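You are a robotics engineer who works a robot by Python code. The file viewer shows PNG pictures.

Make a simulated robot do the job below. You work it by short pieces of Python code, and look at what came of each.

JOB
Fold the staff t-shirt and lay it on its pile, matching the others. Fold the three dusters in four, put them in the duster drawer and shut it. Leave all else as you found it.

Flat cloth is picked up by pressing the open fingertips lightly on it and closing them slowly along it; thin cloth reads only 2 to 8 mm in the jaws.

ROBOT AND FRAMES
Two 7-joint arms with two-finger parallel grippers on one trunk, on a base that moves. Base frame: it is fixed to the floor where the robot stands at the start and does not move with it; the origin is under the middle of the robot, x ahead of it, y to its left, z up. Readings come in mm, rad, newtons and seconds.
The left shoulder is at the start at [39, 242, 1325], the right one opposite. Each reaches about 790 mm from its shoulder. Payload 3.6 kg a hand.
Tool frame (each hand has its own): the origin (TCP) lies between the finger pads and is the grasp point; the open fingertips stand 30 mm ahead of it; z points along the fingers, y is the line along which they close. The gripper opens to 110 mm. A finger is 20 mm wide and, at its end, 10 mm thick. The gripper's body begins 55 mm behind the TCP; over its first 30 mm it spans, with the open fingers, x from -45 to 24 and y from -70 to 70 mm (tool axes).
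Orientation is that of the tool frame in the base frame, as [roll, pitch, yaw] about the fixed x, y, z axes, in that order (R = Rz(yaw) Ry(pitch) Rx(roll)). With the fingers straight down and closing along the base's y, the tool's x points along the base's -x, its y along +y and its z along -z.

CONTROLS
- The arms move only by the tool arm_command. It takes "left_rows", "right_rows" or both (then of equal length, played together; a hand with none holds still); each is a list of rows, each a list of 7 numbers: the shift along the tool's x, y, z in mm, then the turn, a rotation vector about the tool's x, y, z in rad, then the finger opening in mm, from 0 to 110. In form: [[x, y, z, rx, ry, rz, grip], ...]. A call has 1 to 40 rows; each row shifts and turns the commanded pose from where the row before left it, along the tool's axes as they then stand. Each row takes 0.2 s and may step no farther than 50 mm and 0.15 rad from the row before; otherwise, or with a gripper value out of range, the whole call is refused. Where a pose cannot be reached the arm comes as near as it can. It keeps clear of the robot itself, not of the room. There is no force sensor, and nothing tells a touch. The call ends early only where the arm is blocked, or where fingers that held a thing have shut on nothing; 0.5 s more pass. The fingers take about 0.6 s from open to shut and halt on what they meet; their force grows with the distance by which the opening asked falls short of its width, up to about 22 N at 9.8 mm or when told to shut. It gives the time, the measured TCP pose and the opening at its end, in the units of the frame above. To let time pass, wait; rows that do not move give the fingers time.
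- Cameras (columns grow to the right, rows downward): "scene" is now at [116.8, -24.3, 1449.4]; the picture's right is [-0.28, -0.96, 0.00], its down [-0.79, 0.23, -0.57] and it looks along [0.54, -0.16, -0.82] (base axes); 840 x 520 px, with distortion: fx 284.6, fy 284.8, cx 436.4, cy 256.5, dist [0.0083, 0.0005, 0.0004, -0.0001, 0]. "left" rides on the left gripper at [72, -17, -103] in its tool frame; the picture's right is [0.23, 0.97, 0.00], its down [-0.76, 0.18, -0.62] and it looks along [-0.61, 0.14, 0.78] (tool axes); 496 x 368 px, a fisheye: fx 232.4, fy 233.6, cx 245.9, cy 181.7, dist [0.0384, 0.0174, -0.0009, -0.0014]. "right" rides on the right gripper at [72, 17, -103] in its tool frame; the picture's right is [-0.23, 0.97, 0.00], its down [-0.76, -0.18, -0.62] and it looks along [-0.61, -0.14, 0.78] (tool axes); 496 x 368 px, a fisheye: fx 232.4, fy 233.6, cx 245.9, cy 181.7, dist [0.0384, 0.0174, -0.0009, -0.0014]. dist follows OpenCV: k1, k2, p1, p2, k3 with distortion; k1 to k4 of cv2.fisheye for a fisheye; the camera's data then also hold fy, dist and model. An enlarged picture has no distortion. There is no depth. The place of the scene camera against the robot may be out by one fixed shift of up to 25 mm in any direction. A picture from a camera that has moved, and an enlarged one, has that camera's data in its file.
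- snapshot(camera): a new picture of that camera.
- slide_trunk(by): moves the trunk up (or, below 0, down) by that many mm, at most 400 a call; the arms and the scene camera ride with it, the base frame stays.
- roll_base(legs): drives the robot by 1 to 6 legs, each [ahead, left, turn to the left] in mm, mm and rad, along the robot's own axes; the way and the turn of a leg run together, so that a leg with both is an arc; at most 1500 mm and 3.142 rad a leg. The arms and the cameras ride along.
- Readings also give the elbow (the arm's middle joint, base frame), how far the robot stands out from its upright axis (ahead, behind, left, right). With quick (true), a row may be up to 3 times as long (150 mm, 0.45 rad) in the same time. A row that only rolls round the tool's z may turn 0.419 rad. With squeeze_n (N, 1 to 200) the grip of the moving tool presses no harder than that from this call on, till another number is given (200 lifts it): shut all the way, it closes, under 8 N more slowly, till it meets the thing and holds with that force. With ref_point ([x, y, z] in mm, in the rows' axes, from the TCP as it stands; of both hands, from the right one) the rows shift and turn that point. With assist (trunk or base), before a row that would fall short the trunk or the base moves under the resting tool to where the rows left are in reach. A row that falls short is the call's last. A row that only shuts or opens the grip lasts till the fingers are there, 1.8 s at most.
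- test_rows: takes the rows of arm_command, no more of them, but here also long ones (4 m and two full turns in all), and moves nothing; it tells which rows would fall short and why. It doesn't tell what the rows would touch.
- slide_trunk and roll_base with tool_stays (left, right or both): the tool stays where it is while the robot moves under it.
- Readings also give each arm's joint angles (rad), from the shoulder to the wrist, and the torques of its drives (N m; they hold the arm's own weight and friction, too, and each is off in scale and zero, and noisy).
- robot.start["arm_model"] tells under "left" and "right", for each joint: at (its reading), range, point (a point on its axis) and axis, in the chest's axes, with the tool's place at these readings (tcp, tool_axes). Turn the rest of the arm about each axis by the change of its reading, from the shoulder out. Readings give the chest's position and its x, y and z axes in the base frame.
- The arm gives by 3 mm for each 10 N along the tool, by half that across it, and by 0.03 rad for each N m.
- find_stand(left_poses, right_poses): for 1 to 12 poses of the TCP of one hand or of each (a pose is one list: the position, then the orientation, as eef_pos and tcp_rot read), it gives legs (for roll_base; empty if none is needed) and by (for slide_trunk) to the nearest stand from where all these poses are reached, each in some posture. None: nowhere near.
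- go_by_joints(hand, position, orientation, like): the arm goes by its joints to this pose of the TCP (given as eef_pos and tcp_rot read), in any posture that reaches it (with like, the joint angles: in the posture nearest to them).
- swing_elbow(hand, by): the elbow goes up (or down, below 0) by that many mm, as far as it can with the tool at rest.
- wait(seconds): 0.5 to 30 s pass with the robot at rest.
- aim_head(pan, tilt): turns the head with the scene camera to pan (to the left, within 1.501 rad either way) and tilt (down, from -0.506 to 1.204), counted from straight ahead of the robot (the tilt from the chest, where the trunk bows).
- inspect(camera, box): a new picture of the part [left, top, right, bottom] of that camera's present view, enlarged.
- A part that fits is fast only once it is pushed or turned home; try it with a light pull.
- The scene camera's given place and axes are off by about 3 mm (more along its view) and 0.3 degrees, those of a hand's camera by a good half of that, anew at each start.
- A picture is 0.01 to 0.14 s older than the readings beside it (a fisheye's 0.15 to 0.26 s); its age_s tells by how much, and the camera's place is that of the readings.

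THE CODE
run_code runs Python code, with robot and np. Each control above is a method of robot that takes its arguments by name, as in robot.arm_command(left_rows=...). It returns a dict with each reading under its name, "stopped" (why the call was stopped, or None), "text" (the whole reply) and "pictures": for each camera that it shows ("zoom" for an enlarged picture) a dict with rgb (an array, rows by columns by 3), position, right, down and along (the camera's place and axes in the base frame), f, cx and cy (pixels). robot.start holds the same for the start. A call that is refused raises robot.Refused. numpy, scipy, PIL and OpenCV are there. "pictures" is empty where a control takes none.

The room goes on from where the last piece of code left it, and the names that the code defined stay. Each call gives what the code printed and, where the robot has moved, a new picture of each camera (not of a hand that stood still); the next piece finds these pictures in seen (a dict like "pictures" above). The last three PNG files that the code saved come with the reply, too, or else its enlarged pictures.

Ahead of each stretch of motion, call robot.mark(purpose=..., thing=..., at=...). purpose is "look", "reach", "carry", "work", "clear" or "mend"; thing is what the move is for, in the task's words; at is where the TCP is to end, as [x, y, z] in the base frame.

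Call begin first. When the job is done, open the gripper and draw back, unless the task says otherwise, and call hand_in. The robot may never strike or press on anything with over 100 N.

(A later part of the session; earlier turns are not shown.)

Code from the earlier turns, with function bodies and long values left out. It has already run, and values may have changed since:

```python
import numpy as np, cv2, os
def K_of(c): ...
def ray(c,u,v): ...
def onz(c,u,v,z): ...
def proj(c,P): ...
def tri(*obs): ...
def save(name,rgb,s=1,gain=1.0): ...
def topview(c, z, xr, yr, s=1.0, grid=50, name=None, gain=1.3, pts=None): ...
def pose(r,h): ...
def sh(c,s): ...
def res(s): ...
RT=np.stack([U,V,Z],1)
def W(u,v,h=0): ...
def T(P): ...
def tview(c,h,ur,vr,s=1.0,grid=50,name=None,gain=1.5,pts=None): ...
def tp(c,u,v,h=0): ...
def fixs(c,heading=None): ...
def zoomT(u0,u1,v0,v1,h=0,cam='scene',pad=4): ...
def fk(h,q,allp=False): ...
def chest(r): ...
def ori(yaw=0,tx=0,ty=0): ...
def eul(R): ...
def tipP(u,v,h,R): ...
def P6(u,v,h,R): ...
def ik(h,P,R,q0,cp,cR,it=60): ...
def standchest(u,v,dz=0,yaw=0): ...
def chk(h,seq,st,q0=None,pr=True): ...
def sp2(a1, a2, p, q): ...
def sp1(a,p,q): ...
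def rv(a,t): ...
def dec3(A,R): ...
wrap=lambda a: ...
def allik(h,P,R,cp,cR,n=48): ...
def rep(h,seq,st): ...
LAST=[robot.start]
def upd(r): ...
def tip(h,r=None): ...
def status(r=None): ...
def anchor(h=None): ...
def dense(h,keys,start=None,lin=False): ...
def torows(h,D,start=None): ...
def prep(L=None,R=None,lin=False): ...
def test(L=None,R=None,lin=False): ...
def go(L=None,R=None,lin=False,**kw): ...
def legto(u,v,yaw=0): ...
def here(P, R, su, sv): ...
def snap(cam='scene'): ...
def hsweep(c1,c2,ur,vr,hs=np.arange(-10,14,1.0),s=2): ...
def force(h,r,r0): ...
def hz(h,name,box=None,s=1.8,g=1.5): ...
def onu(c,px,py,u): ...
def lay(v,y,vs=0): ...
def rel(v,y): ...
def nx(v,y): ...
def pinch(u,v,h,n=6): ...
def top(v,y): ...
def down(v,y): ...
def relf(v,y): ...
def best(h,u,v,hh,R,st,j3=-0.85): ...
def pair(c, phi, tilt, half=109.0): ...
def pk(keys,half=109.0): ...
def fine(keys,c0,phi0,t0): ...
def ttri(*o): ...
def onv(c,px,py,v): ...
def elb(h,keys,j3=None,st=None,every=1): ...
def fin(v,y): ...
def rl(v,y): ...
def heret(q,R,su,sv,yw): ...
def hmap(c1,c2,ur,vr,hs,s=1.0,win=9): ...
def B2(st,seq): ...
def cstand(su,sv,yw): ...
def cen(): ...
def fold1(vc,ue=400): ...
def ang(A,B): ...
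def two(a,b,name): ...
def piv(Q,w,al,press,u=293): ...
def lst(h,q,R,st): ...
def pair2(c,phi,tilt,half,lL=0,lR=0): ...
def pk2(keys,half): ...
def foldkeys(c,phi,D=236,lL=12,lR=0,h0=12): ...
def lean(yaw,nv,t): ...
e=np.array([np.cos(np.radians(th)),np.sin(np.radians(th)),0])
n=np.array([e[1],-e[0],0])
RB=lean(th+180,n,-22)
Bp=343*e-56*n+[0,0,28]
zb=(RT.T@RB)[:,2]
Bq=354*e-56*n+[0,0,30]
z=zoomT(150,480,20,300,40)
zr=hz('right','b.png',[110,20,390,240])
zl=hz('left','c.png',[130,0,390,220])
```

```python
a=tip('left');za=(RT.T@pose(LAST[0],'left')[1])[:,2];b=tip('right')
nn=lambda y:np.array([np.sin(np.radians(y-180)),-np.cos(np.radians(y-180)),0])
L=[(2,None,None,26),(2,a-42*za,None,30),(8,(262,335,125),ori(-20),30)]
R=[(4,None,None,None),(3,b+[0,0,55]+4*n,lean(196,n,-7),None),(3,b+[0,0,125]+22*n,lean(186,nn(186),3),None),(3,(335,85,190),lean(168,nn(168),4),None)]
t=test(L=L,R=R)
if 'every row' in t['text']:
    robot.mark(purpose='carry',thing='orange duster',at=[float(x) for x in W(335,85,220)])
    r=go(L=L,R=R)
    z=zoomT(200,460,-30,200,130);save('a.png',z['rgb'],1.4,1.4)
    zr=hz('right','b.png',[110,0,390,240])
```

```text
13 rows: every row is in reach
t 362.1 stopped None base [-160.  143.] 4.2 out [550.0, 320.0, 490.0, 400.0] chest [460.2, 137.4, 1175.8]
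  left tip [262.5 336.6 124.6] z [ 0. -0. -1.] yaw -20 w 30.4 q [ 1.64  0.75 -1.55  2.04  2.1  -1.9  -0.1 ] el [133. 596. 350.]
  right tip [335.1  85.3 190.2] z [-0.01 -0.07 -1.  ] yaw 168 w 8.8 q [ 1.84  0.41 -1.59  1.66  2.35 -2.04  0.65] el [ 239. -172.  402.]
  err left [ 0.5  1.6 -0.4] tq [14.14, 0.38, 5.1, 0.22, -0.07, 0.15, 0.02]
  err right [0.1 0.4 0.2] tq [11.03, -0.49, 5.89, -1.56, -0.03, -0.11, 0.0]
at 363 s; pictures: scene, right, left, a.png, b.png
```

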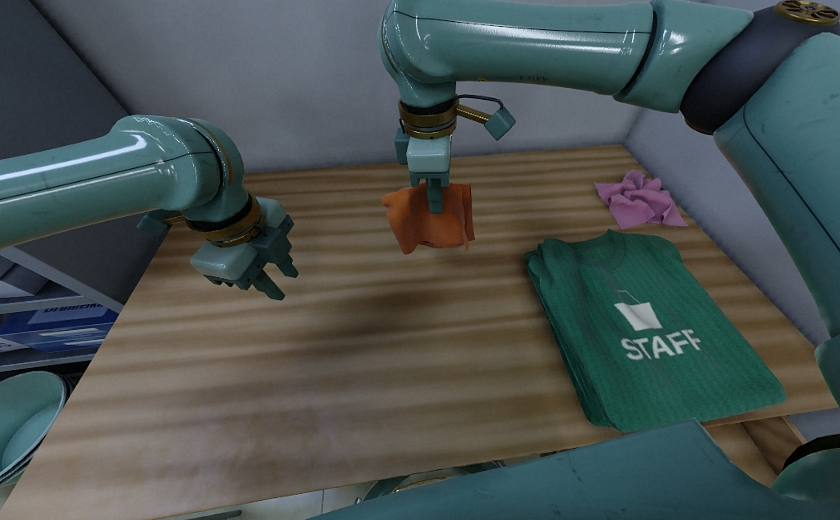

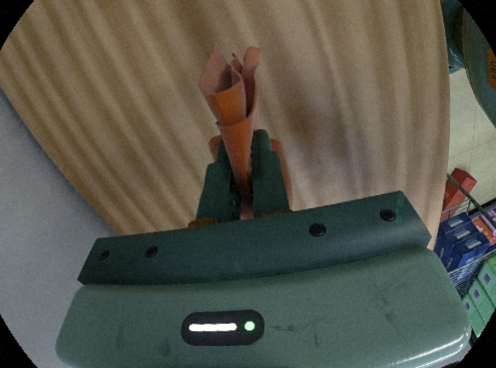

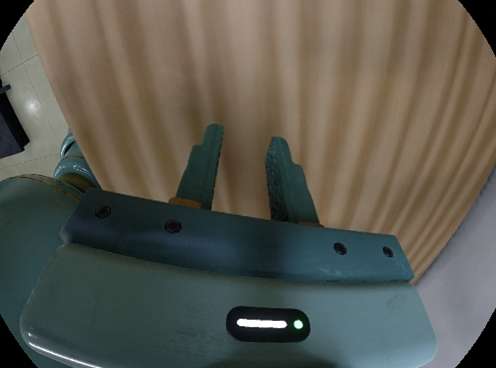

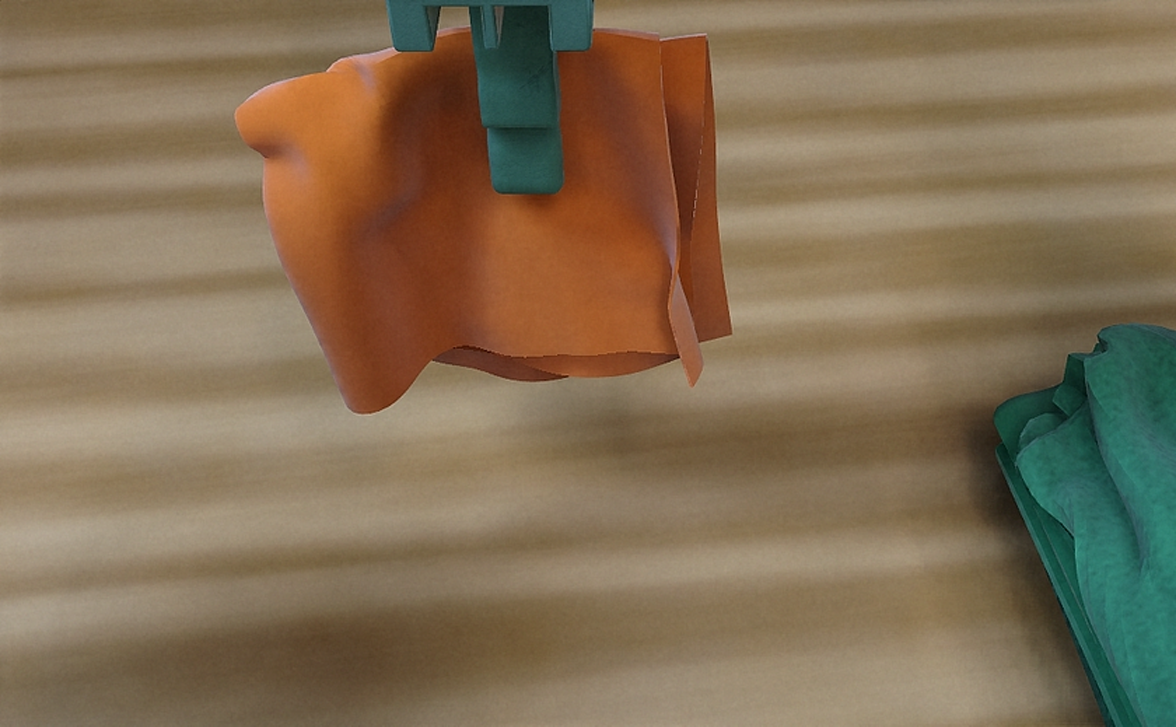

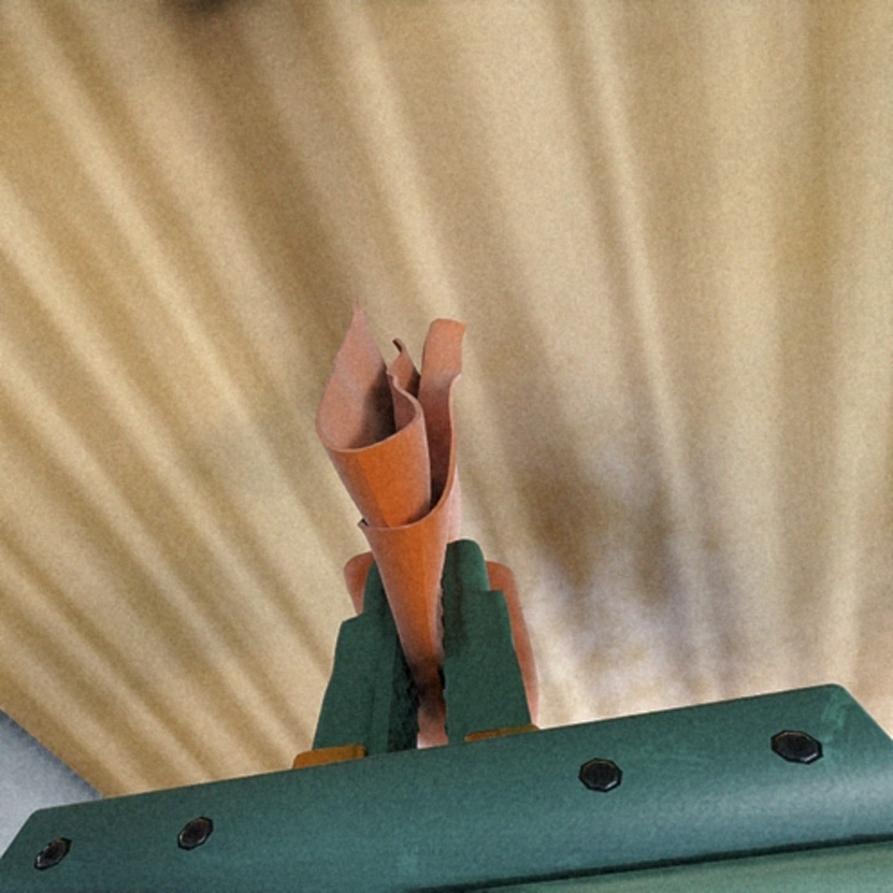

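```python
def onplane(c,px,py,h='right'):
    p,R=pose(LAST[0],h);t=p+30*R[:,2];o,d=ray(c,px,py);s=((t-o)@R[:,1])/(d@R[:,1]);P=o+s*d
    return ((P-t)@R).round()[[0,2]],T(P).round()
for p in[(235,115),(330,68),(470,28),(706,35),(731,335),(693,386),(365,412),(560,375)]: print(p,onplane(z,p[0]/1.4,p[1]/1.4))
print(legto(-330,200,-35))
st=cstand(-330,200,-35)
B2(st,[('right',(-95,-410,60),ori(90,-4)),('right',(-95,-410,10),ori(90,-4)),('right',(-95,-340,-50),ori(90,-4)),('right',(-95,-280,-101),ori(90,-4))])
```

```text
(235, 115) (array([-86., -15.]), array([353., 170., 199.]))
(330, 68) (array([-55., -32.]), array([347., 141., 218.]))
(470, 28) (array([-14., -46.]), array([339., 102., 235.]))
(706, 35) (array([ 50., -43.]), array([325.,  40., 236.]))
(731, 335) (array([60., 80.]), array([321.,  21., 115.]))
(693, 386) (array([ 48., 107.]), array([324.,  31.,  87.]))
(365, 412) (array([-70., 126.]), array([348., 145.,  59.]))
(560, 375) (array([  2., 102.]), array([333.,  76.,  88.]))
[-183.00314552141563, 9.762476626875086, -0.6837973973702365]
   (-95, -410, 60) r D=497 m=0.67 q[ 1.1  0.8 -0.9  1.4  1.9 -2.2  0.6] el[-358. -334.  257.] v-range [-354. -301.]
   (-95, -410, 10) r D=509 m=0.81 q[ 1.1  0.8 -0.9  1.3  1.8 -2.   0.5] el[-356. -324.  236.] v-range [-351. -155.]
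   (-95, -340, -50) r D=483 m=0.86 q[ 0.8  0.7 -0.8  1.5  1.6 -2.   0.6] el[-365. -297.  188.] v-range [-342. -108.]
   (-95, -280, -101) r D=474 m=0.91 q[ 0.7  0.6 -0.8  1.5  1.4 -1.9  0.7] el[-367. -266.  151.] v-range [-330.  -86.]
at 363 s; pictures: none, as the robot has not moved
```

```python
q,Rq=heret((-60,-290,218),ori(92,5),-330,200,-35);print(q.round())
R=[(2,(337,70,210),None,None),(6,q,Rq,None)]
R=[(8,q,Rq,None)]
D=dense('right',R);print([T(p+30*Rr[:,2]).round() for p,Rr,g in D])
R=[(2,(340,62,212),lean(160,nn(160),1),None),(5,q,Rq,None)]
t=test(R=R)
if 'every row' in t['text']:
    robot.mark(purpose='carry',thing='orange duster',at=[float(x) for x in W(-95,-280,-71)])
    r=go(R=R)
    r=upd(robot.roll_base(legs=[legto(-330,200,-35)]));anchor();print(r['stopped'])
    r=upd(robot.aim_head(pan=-0.45,tilt=1.0));anchor();status()
    c=snap();save('a.png',c['rgb'],1.8,1.4)
    z=zoomT(-200,20,-460,-50,-110);tview(z,-122,(-220,60),(-480,-30),2.2,50,'b.png',2.0)
```

```text
[359. -66. 218.]
[array([338.,  66., 194.]), array([341.,  47., 197.]), array([344.,  28., 201.]), array([347.,   9., 204.]), array([350.,  -9., 208.]), array([353., -28., 211.]), array([356., -47., 214.]), array([359., -66., 218.])]
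7 rows: every row is in reach
t 365.1 stopped None base [-160.  143.] 4.2 out [550.0, 320.0, 490.0, 530.0] chest [460.1, 137.2, 1175.8]
  left tip [262.  335.8 124.9] z [ 0. -0. -1.] yaw -20 w 30.4 q [ 1.64  0.75 -1.55  2.04  2.1  -1.9  -0.1 ] el [133. 596. 350.]
  right tip [359.4 -66.5 218.2] z [ 0.07  0.05 -1.  ] yaw 131 w 4.0 q [ 1.91  0.9  -1.6   1.83  2.3  -1.91  0.9 ] el [ 167. -305.  410.]
  err right [ 0.  -0.2  0.2] tq [9.87, -2.29, 5.87, -1.94, 0.0, 0.0, 0.05]
None
t 368.9 stopped None base [-332.  194.] -34.3 out [550.0, 290.0, 490.0, 530.0] chest [277.4, 143.8, 1175.8]
  left tip [120.1  86.5 124.9] z [-0. -0. -1.] yaw -59 w 30.4 q [ 1.64  0.75 -1.55  2.04  2.1  -1.9  -0.1 ] el [182. 369. 350.]
  right tip [ -55.  -288.1  218.2] z [ 0.09 -0.   -1.  ] yaw 93 w 4.0 q [ 1.91  0.9  -1.6   1.83  2.3  -1.92  0.9 ] el [-355. -354.  410.]
at 370 s; pictures: scene, right, left, a.png, b.png
```

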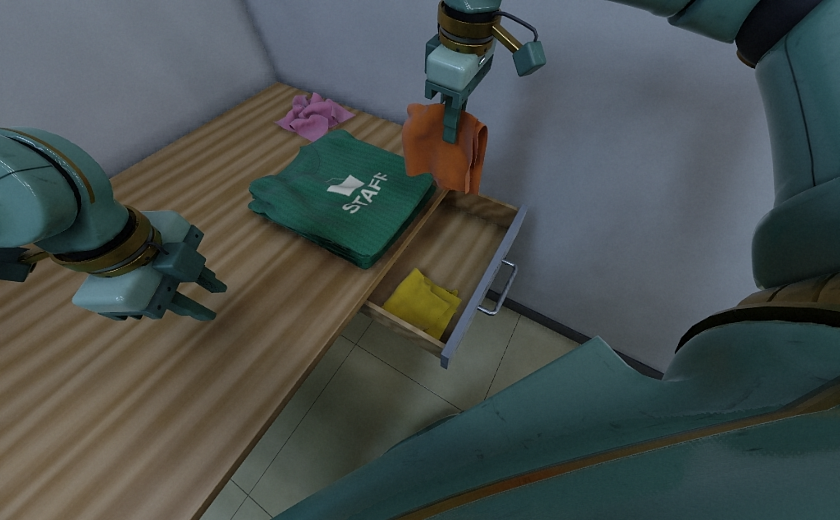

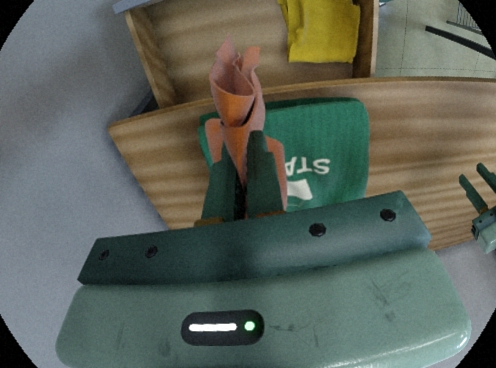

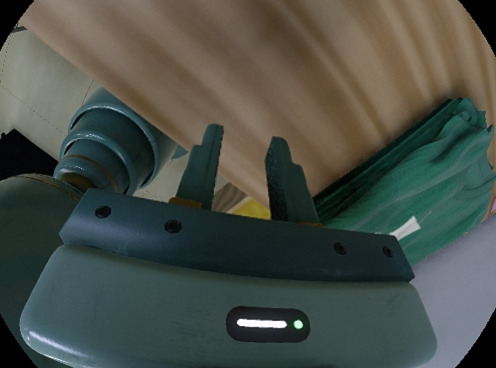

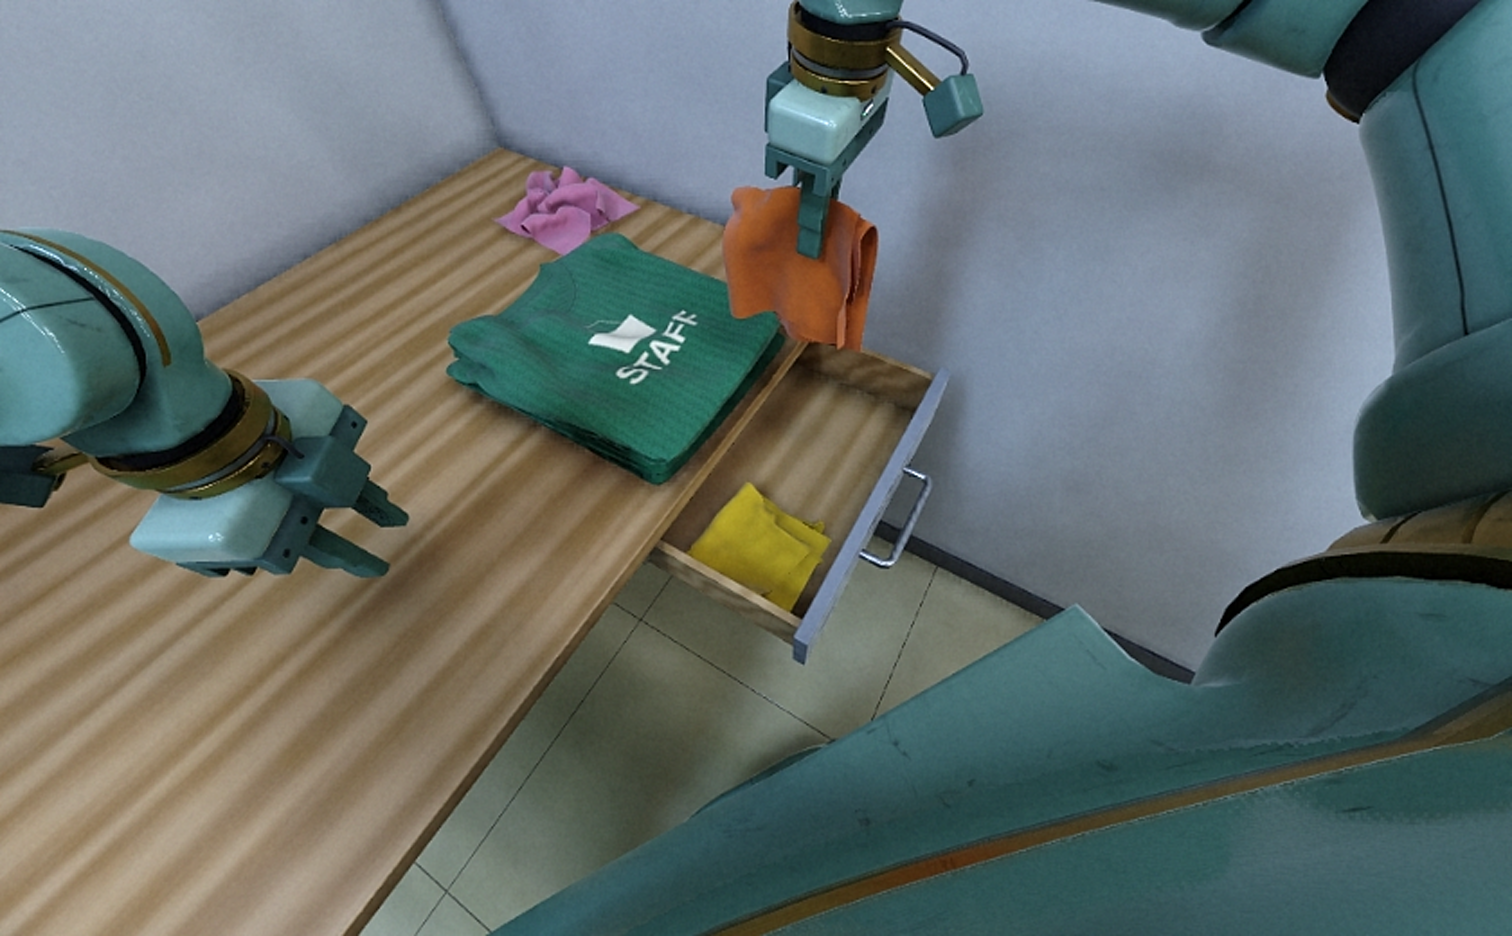

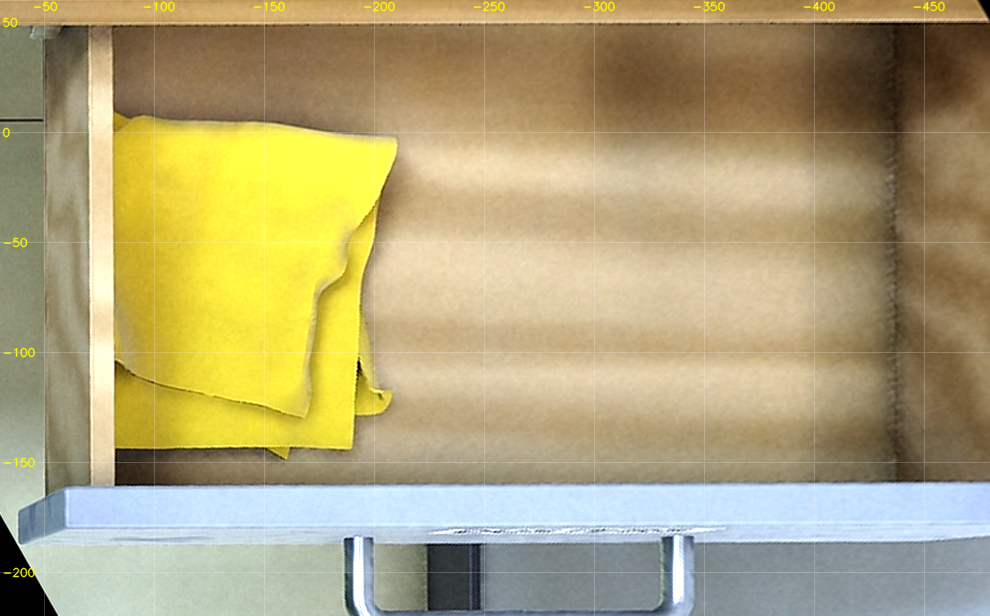

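```python
Ro=ori(90,5)
R=[(3,(-88,-365,165),Ro,None),(3,(-97,-410,85),Ro,None),(3,(-97,-414,22),Ro,None)]
t=test(R=R)
if 'every row' in t['text']:
    robot.mark(purpose='carry',thing='orange duster',at=[float(x) for x in W(-95,-280,-71)])
    r=go(R=R)
    z=zoomT(-200,30,-480,-280,-40,pad=25);save('a.png',z['rgb'],1.3,1.8)
    zr=hz('right','b.png',[110,0,390,240])
```

```text
9 rows: every row is in reach
t 372.3 stopped None base [-332.  194.] -34.3 out [580.0, 290.0, 490.0, 550.0] chest [277.4, 143.8, 1175.8]
  left tip [120.1  86.5 125. ] z [-0. -0. -1.] yaw -59 w 30.4 q [ 1.64  0.75 -1.55  2.04  2.1  -1.9  -0.1 ] el [182. 369. 350.]
  right tip [ -96.9 -413.9   21.8] z [ 0.08 -0.   -1.  ] yaw 90 w 4.0 q [ 1.43  1.   -1.55  1.48  1.87 -1.48  0.31] el [-389. -354.  315.]
  err right [ 0.2  0.1 -0.2] tq [9.92, 4.23, 5.95, 1.07, -0.15, 0.13, 0.06]
at 373 s; pictures: scene, right, a.png, b.png
```

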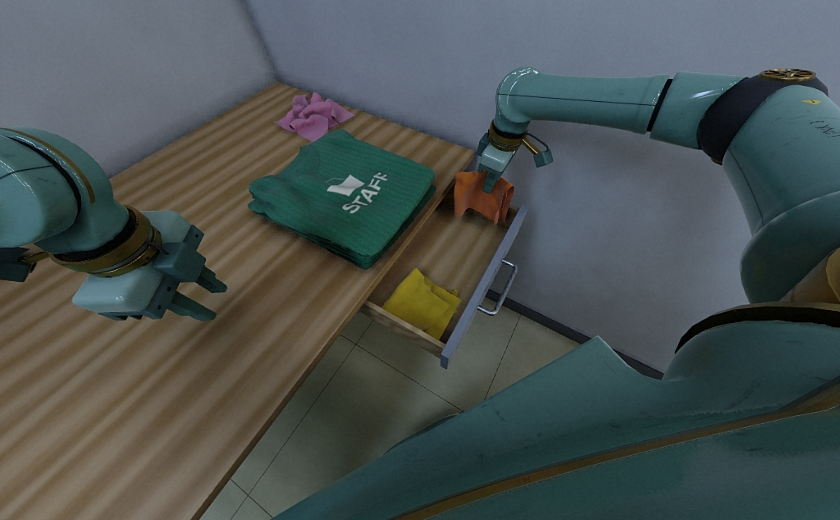

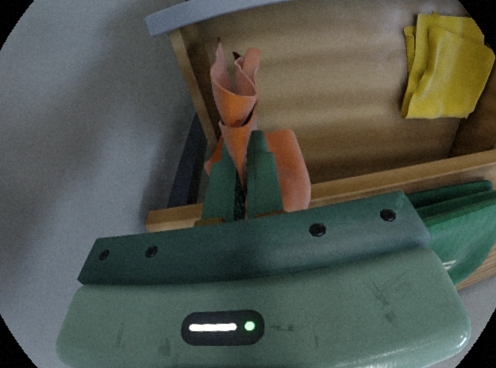

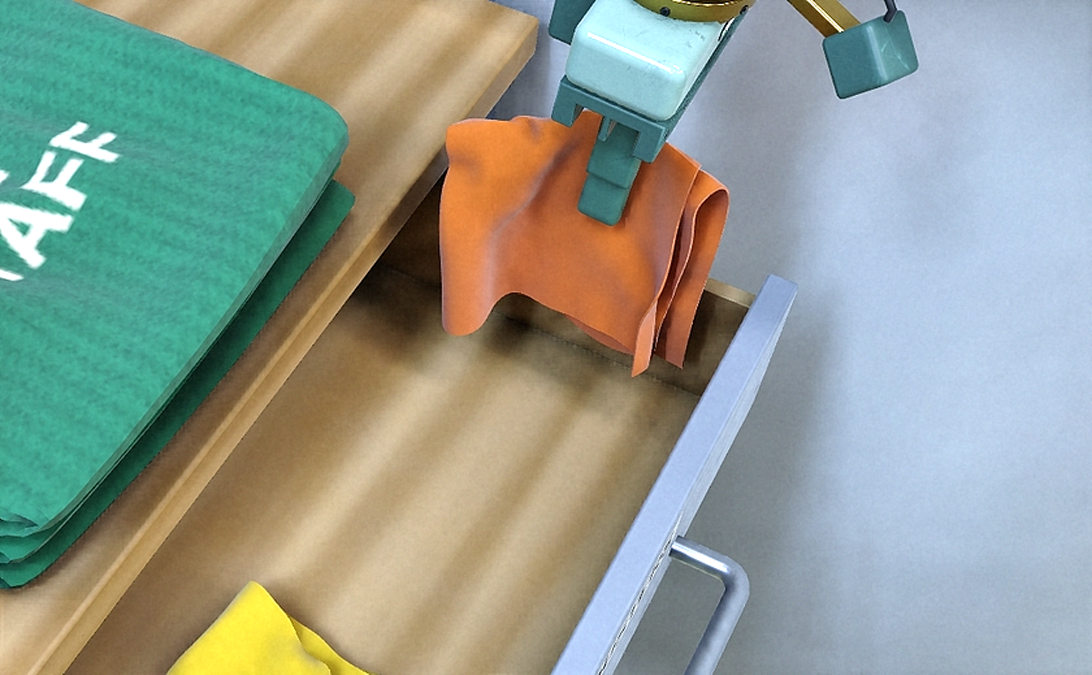

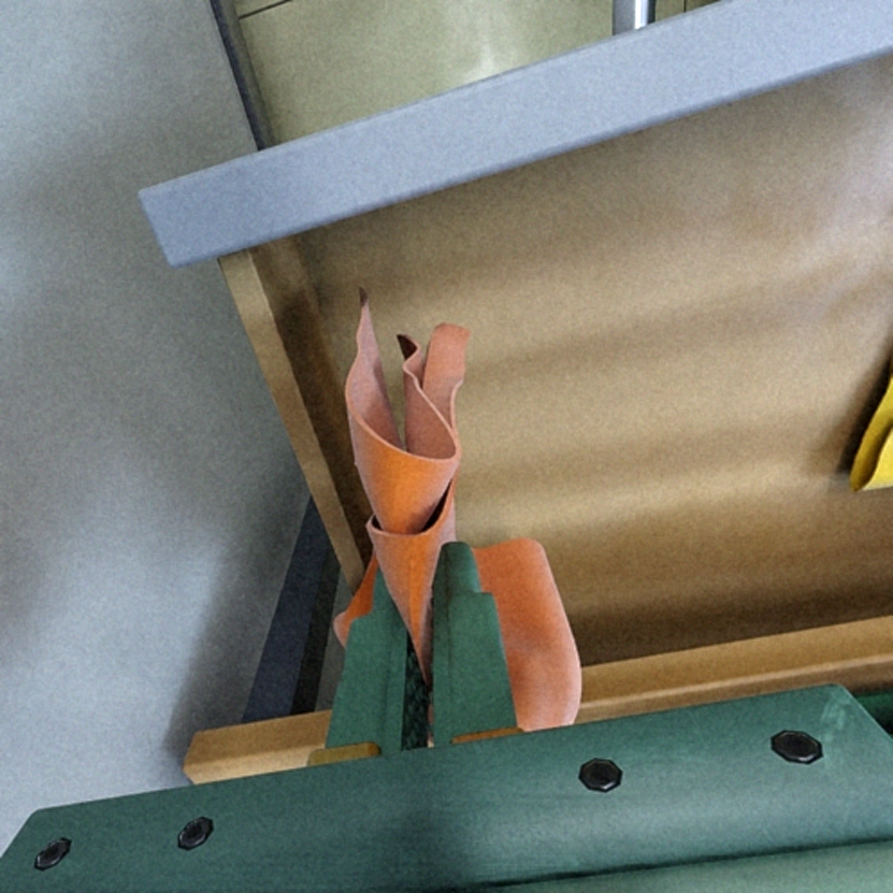

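```python
print(ttri((z,462/1.3,333/1.3),(zr,535/1.8,541/1.8)))
print(ttri((z,633/1.3,376/1.3),(zr,466/1.8,328/1.8)))
print(ttri((z,683/1.3,366/1.3),(zr,363/1.8,289/1.8)))
print(ttri((z,655/1.3,352/1.3),(zr,400/1.8,336/1.8)))
for p in[(452,125),(520,118),(722,188),(690,158)]: print(p,onplane(z,p[0]/1.3,p[1]/1.3))
```

```text
(array([ -38., -374.,  -75.]), [0.7, 0.7])
(array([-131., -390.,  -73.]), [2.3, 2.3])
(array([-149., -425.,  -90.]), [2.2, 2.2])
(array([-134., -414.,  -77.]), [1.9, 1.9])
(452, 125) (array([-93.,   6.]), array([  -4., -413.,   23.]))
(520, 118) (array([-59., -16.]), array([ -39., -414.,   42.]))
(722, 188) (array([ 42., -27.]), array([-141., -414.,   45.]))
(690, 158) (array([ 24., -35.]), array([-123., -414.,   55.]))
at 373 s; pictures: none, as the robot has not moved
```

```python
R=[(2,(-96,-416,-18),Ro,None),(2,(-96,-400,-31),Ro,None),(4,(-95,-335,-37),Ro,None)]
r=go(R=R)
z=zoomT(-200,30,-460,-230,-70,pad=20);save('a.png',z['rgb'],1.3,1.8)
zr=hz('right','b.png',[80,0,390,240])
```

```text
t 375.1 stopped None base [-332.  194.] -34.3 out [540.0, 290.0, 490.0, 550.0] chest [277.7, 143.7, 1175.1]
  left tip [120.1  86.4 124.9] z [-0. -0. -1.] yaw -59 w 30.4 q [ 1.65  0.75 -1.55  2.04  2.11 -1.9  -0.1 ] el [182. 369. 350.]
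  right tip [ -95.  -334.5  -37.2] z [ 0.09  0.   -1.  ] yaw 90 w 4.0 q [ 1.33  0.96 -1.63  1.66  1.66 -1.33  0.54] el [-384. -350.  290.]
  err right [-0.1  0.5 -0.2] tq [8.78, 4.56, 5.76, 1.36, 0.02, 0.18, 0.01]
at 376 s; pictures: scene, right, a.png, b.png
```

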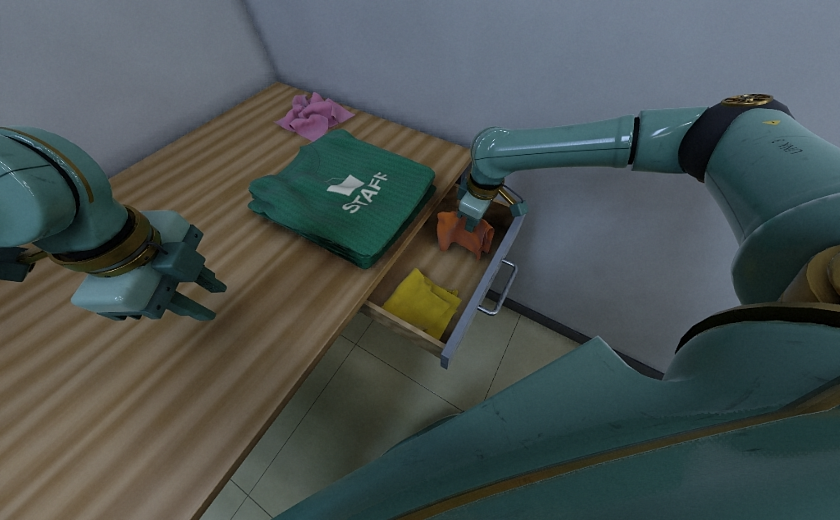

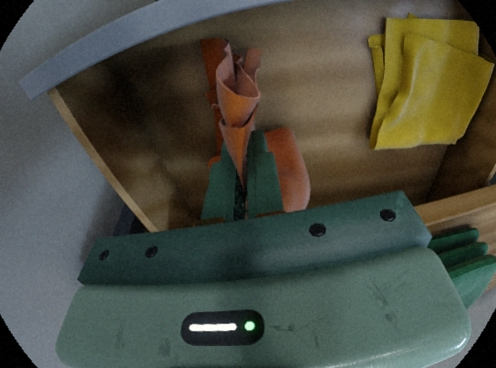

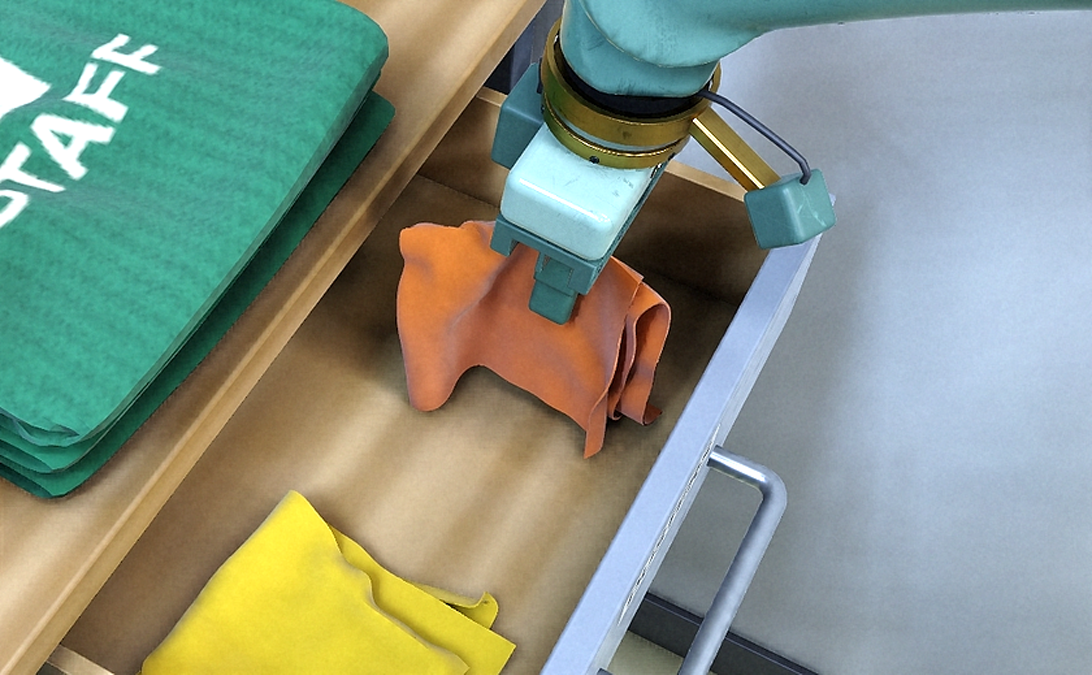

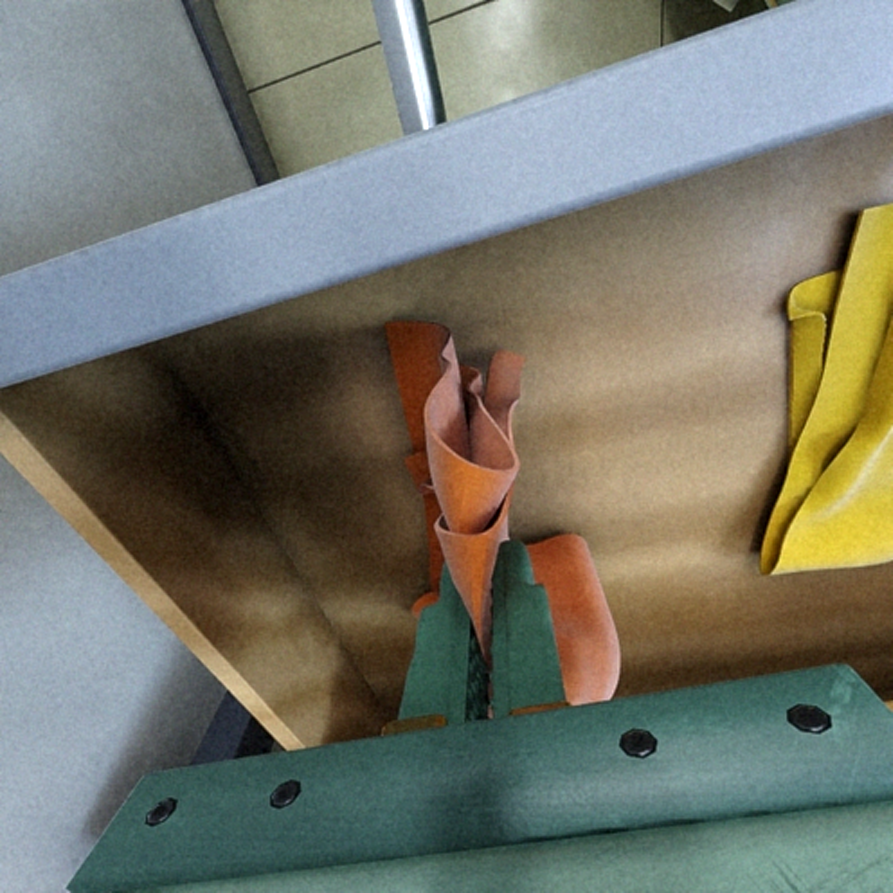

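```python
print(ttri((z,428/1.3,411/1.3),(zr,575/1.8,535/1.8)))
print(ttri((z,586/1.3,459/1.3),(zr,524/1.8,356/1.8)))
print(ttri((z,601/1.3,451/1.3),(zr,496/1.8,351/1.8)))
print(ttri((z,661/1.3,412/1.3),(zr,386/1.8,322/1.8)))
print(ttri((z,293/1.3,490/1.3),(zr,763/1.8,573/1.8)))
print(ttri((z,515/1.3,646/1.3),(zr,862/1.8,210/1.8)))
z2=zoomT(-170,0,-380,-270,-110,pad=4);save('a.png',z2['rgb'],1.3,2.0)
zl=hz('left','b.png',[0,100,496,368])
```

```text
(array([ -36., -297., -138.]), [0.3, 0.3])
(array([-128., -310., -135.]), [1.8, 1.8])
(array([-132., -321., -138.]), [1.5, 1.5])
(array([-150., -363., -142.]), [2.8, 2.8])
(array([  -8., -205., -111.]), [0.5, 0.5])
(array([-146., -190., -124.]), [2.0, 2.0])
at 376 s; pictures: a.png, b.png
```

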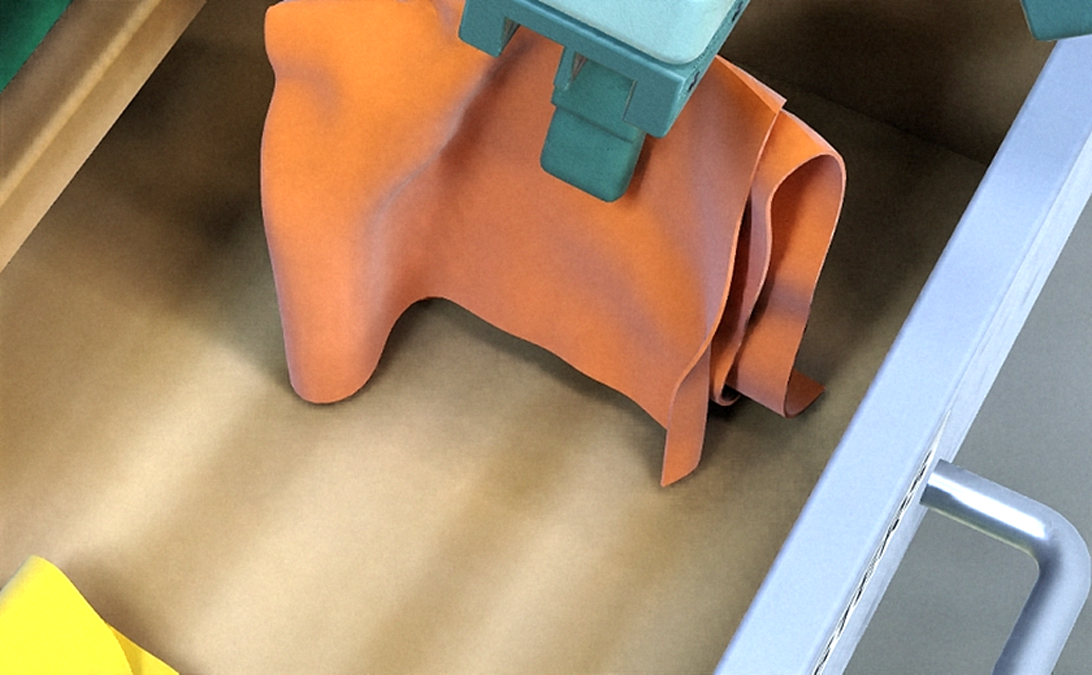

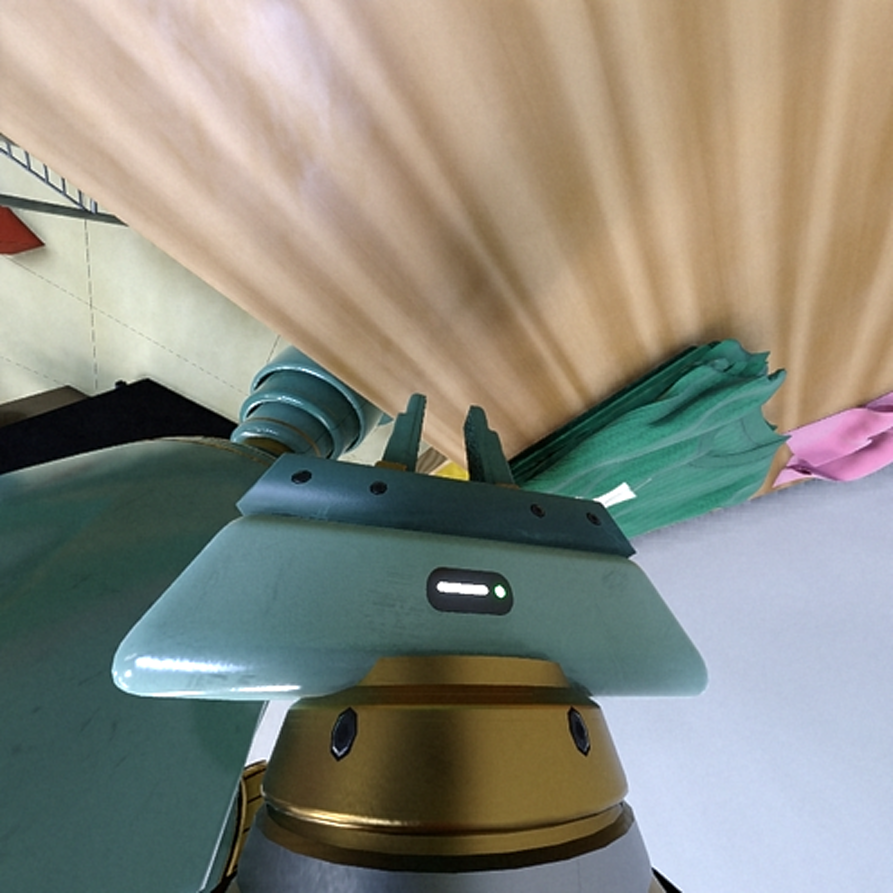

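```python
def lineu(obs):
    # a line along u at (v,h): each pixel gives one equation
    M=[];b=[]
    for c,px,py in obs:
        o,d=ray(c,px,py);o=T(o);d=d@RT;nv=np.array([d[2],-d[1]]);nv/=np.linalg.norm(nv);M.append(nv);b.append(nv@o[1:])
    x=np.linalg.lstsq(np.array(M),np.array(b),rcond=None)[0];return x.round(1),(np.array(M)@x-b).round(1)
print('junction',lineu([(z,420/1.3,176/1.3),(z,738/1.3,303/1.3),(zr,175/1.8,385/1.8),(zr,265/1.8,520/1.8),(zr,370/1.8,685/1.8)]))
print('wall top inner',lineu([(z,480/1.3,97/1.3),(z,740/1.3,199/1.3),(zr,10/1.8,415/1.8),(zr,302/1.8,747/1.8)]))
cr=snap('right');save('a.png',cr['rgb'],2.2,2.4)
z3=zoomT(-170,60,-470,-380,-120,pad=6);save('b.png',z3['rgb'],1.2,2.8)
```

```text
junction (array([-479.7, -172.1]), array([ 1.9, -1.7, -2. ,  0.3,  1.5]))
wall top inner (array([ 57.6, 470.2]), array([ 0.8,  0.7, -2.7,  1.2]))
at 376 s; pictures: a.png, b.png
```

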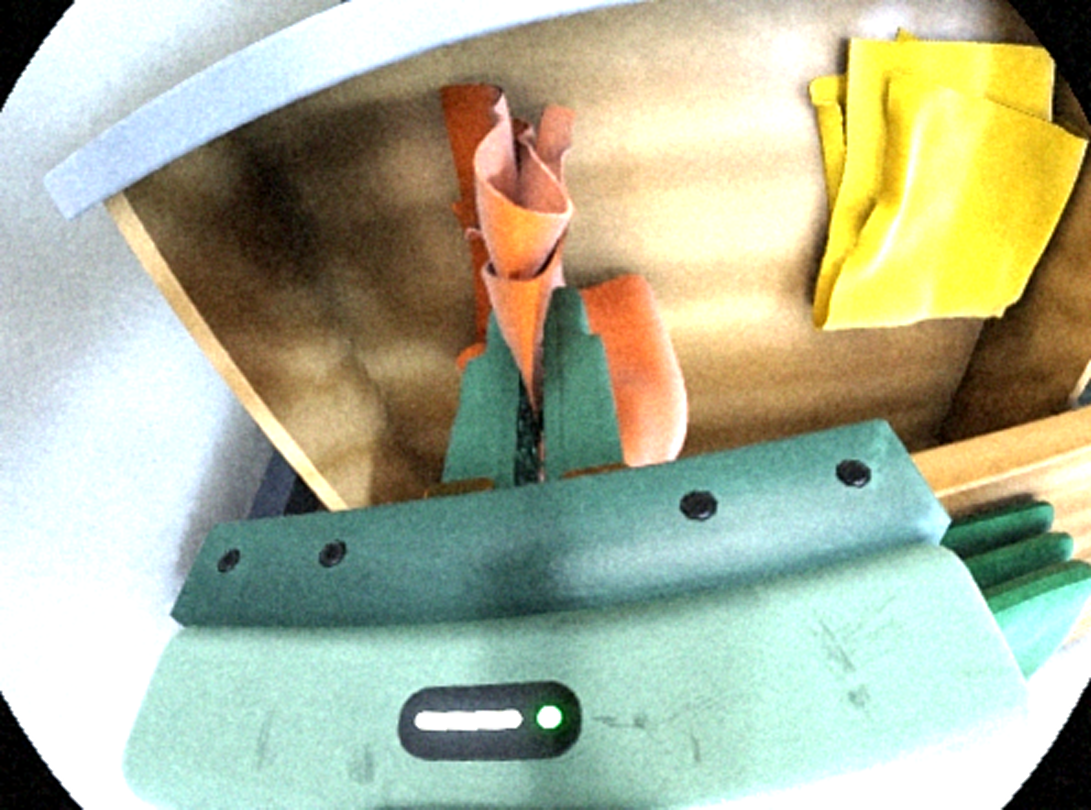

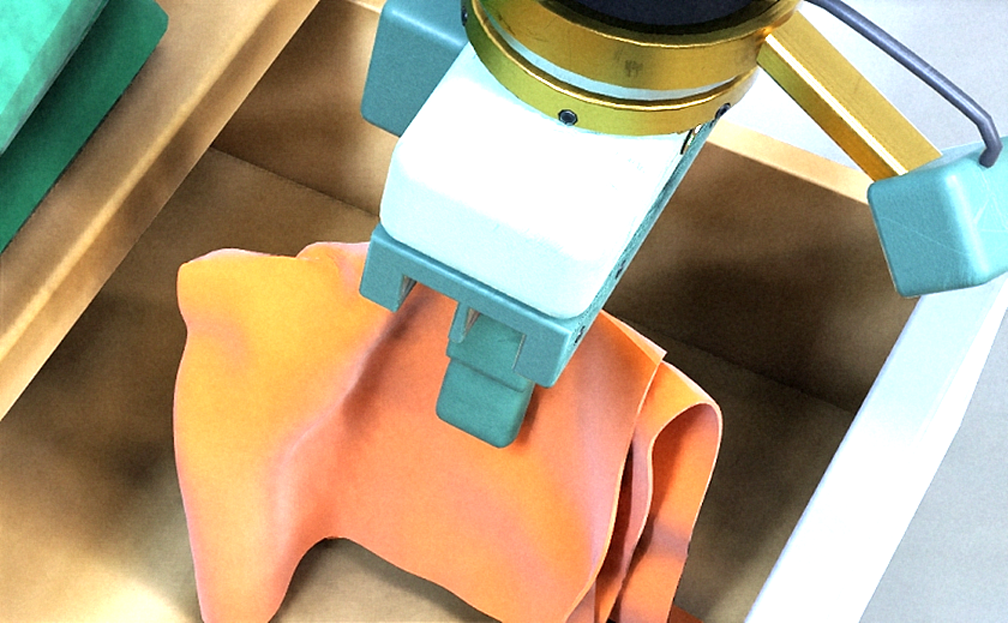

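```python
def onv(c,px,py,v):
    o,d=ray(c,px,py);o=T(o);d=d@RT;return (o+d*(v-o[1])/d[1]).round()
print('right wall top inner',tp(z,480/1.3,97/1.3,-43),tp(z,740/1.3,199/1.3,-43),tp(cr,125/2.2,197/2.2,-43),tp(cr,342/2.2,507/2.2,-43))
for v in(-440,-450): print(v,'junction',onv(z3,215/1.2,148/1.2,v),onv(z3,850/1.2,412/1.2,v),onv(cr,355/2.2,350/2.2,v))
for v in(-55,-65): print(v,'left junction',onv(cr,988/2.2,322/2.2,v),onv(cr,945/2.2,440/2.2,v))
print('left wall top inner',tp(c,669/1.8,543/1.8,-43),tp(c,802/1.8,622/1.8,-43))
print(T(cr['position']),T(c['position']))
```

```text
right wall top inner [  10.8 -436.9  -43. ] [-141.9 -437.7  -43. ] [-170.9 -449.2  -43. ] [ -11.  -451.2  -43. ]
-440 junction [  50. -440. -127.] [-157. -440. -126.] [ -51. -440. -109.]
-450 junction [  55. -450. -139.] [-156. -450. -138.] [ -41. -450. -125.]
-55 left junction [  30.  -55. -131.] [ 143.  -55. -125.]
-65 left junction [  22.  -65. -123.] [ 131.  -65. -117.]
left wall top inner [  0.3 -61.7 -43. ] [-170.9  -59.   -43. ]
[-178.95450315 -318.1651392    89.7       ] [-228.63462798   76.12576456  488.9       ]
at 376 s; pictures: none, as the robot has not moved
```

```python
R=[(2,(-95,-305,-14),Ro,None),(3,(-95,-250,-8),Ro,None),(2,(-95,-262,-27),Ro,None),(2,(-95,-300,-42),Ro,None),(2,(-95,-335,-56),Ro,None)]
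r=go(R=R)
z=zoomT(-200,30,-430,-180,-80,pad=20);save('a.png',z['rgb'],1.3,1.8)
zr=hz('right','b.png',[110,0,420,240],g=2)
```

```text
t 378.8 stopped None base [-332.  194.] -34.3 out [540.0, 290.0, 490.0, 540.0] chest [277.7, 143.8, 1175.4]
  left tip [120.2  86.5 124.9] z [-0. -0. -1.] yaw -59 w 30.4 q [ 1.64  0.75 -1.55  2.04  2.11 -1.9  -0.1 ] el [182. 369. 350.]
  right tip [ -95.  -334.2  -56.1] z [ 0.09  0.   -1.  ] yaw 90 w 4.0 q [ 1.31  0.94 -1.65  1.62  1.63 -1.28  0.51] el [-378. -347.  283.]
  err right [-0.1  0.7 -0.1] tq [9.4, 4.56, 5.36, 1.94, -0.15, 0.04, 0.06]
at 379 s; pictures: scene, right, a.png, b.png
```

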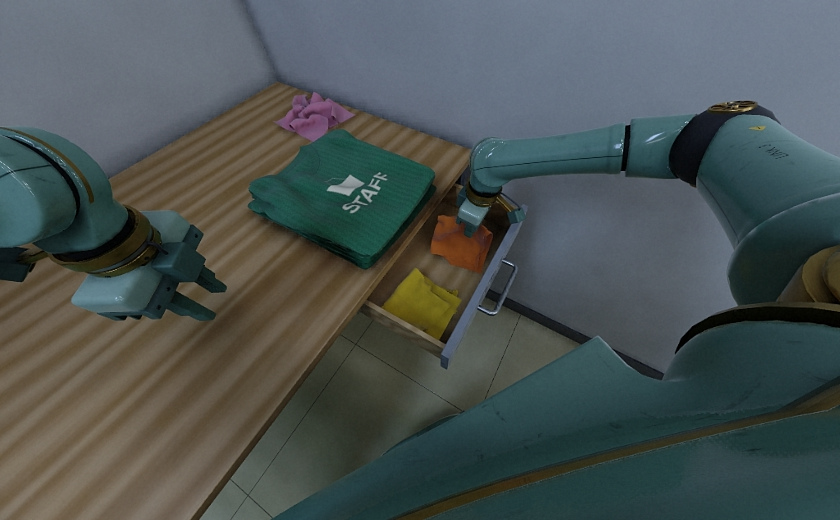

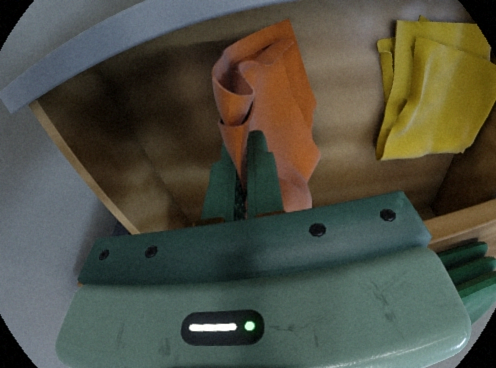

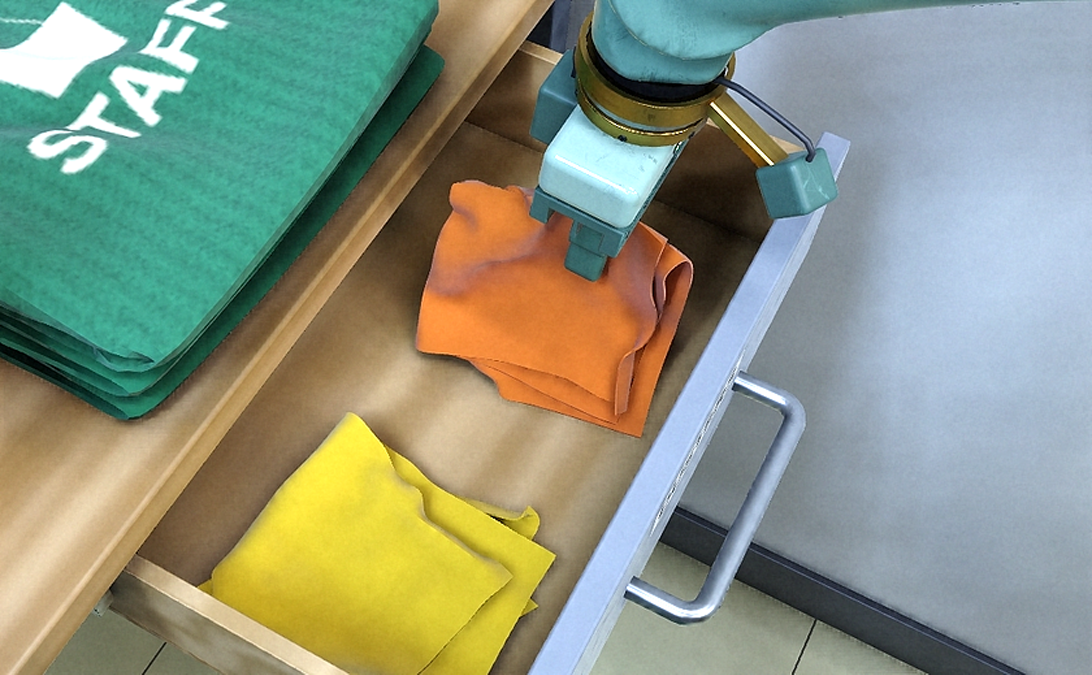

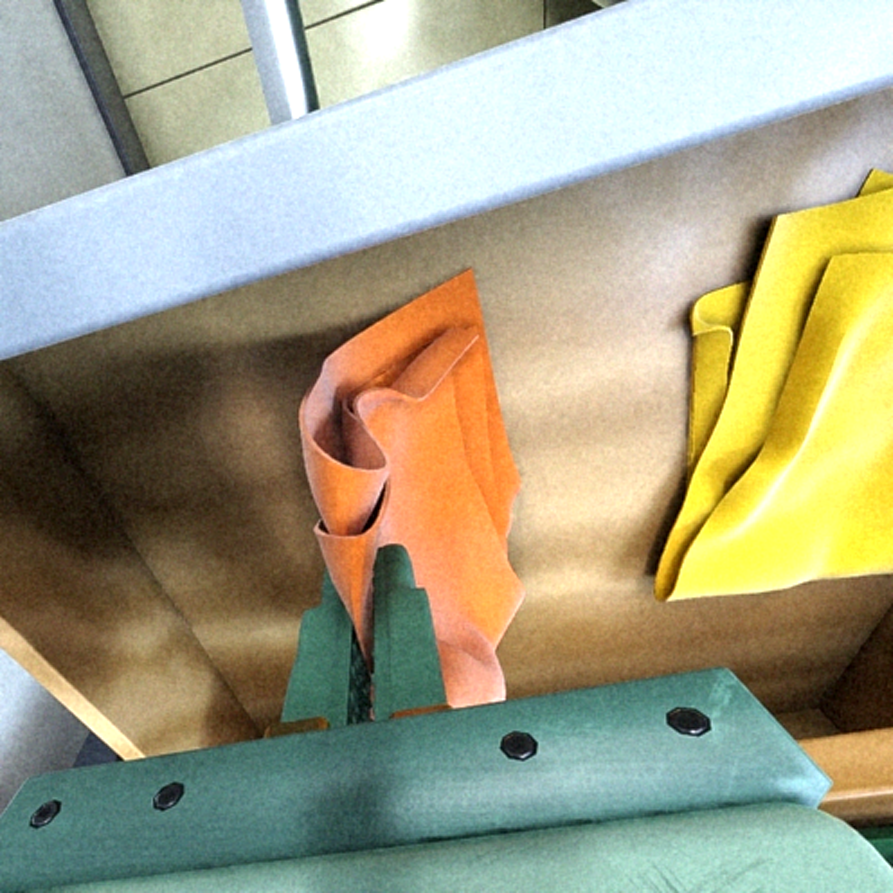

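```python
Ro2=ori(90,4,5)
R=[(2,(-94,-362,-80),Ro2,None),(2,(-93,-381,-102),Ro2,None),(2,None,None,20),(2,(-93,-393,-83),None,20),(2,(-93,-401,-54),None,22),(3,(-93,-398,30),Ro,24)]
t=test(R=R)
if 'every row' in t['text']:
    r=go(R=R[:2]+R[2:])
    z=zoomT(-200,30,-460,-180,-100,pad=20);save('a.png',z['rgb'],1.3,1.9)
    zr=hz('right','b.png',[130,0,440,240],g=2)
```

```text
13 rows: every row is in reach
t 382.0 stopped None base [-332.  194.] -34.3 out [580.0, 290.0, 490.0, 550.0] chest [277.3, 143.8, 1176.4]
  left tip [120.1  86.5 124.7] z [-0. -0. -1.] yaw -59 w 30.4 q [ 1.64  0.75 -1.55  2.04  2.1  -1.9  -0.1 ] el [182. 369. 350.]
  right tip [ -93.2 -397.6   29.6] z [ 0.09 -0.   -1.  ] yaw 90 w 23.2 q [ 1.47  1.01 -1.59  1.55  1.86 -1.47  0.38] el [-390. -356.  322.]
  err right [-0.2  0.5 -0.4] tq [9.66, 2.47, 6.01, 0.29, 0.01, 0.0, 0.0]
at 382 s; pictures: scene, right, a.png, b.png
```

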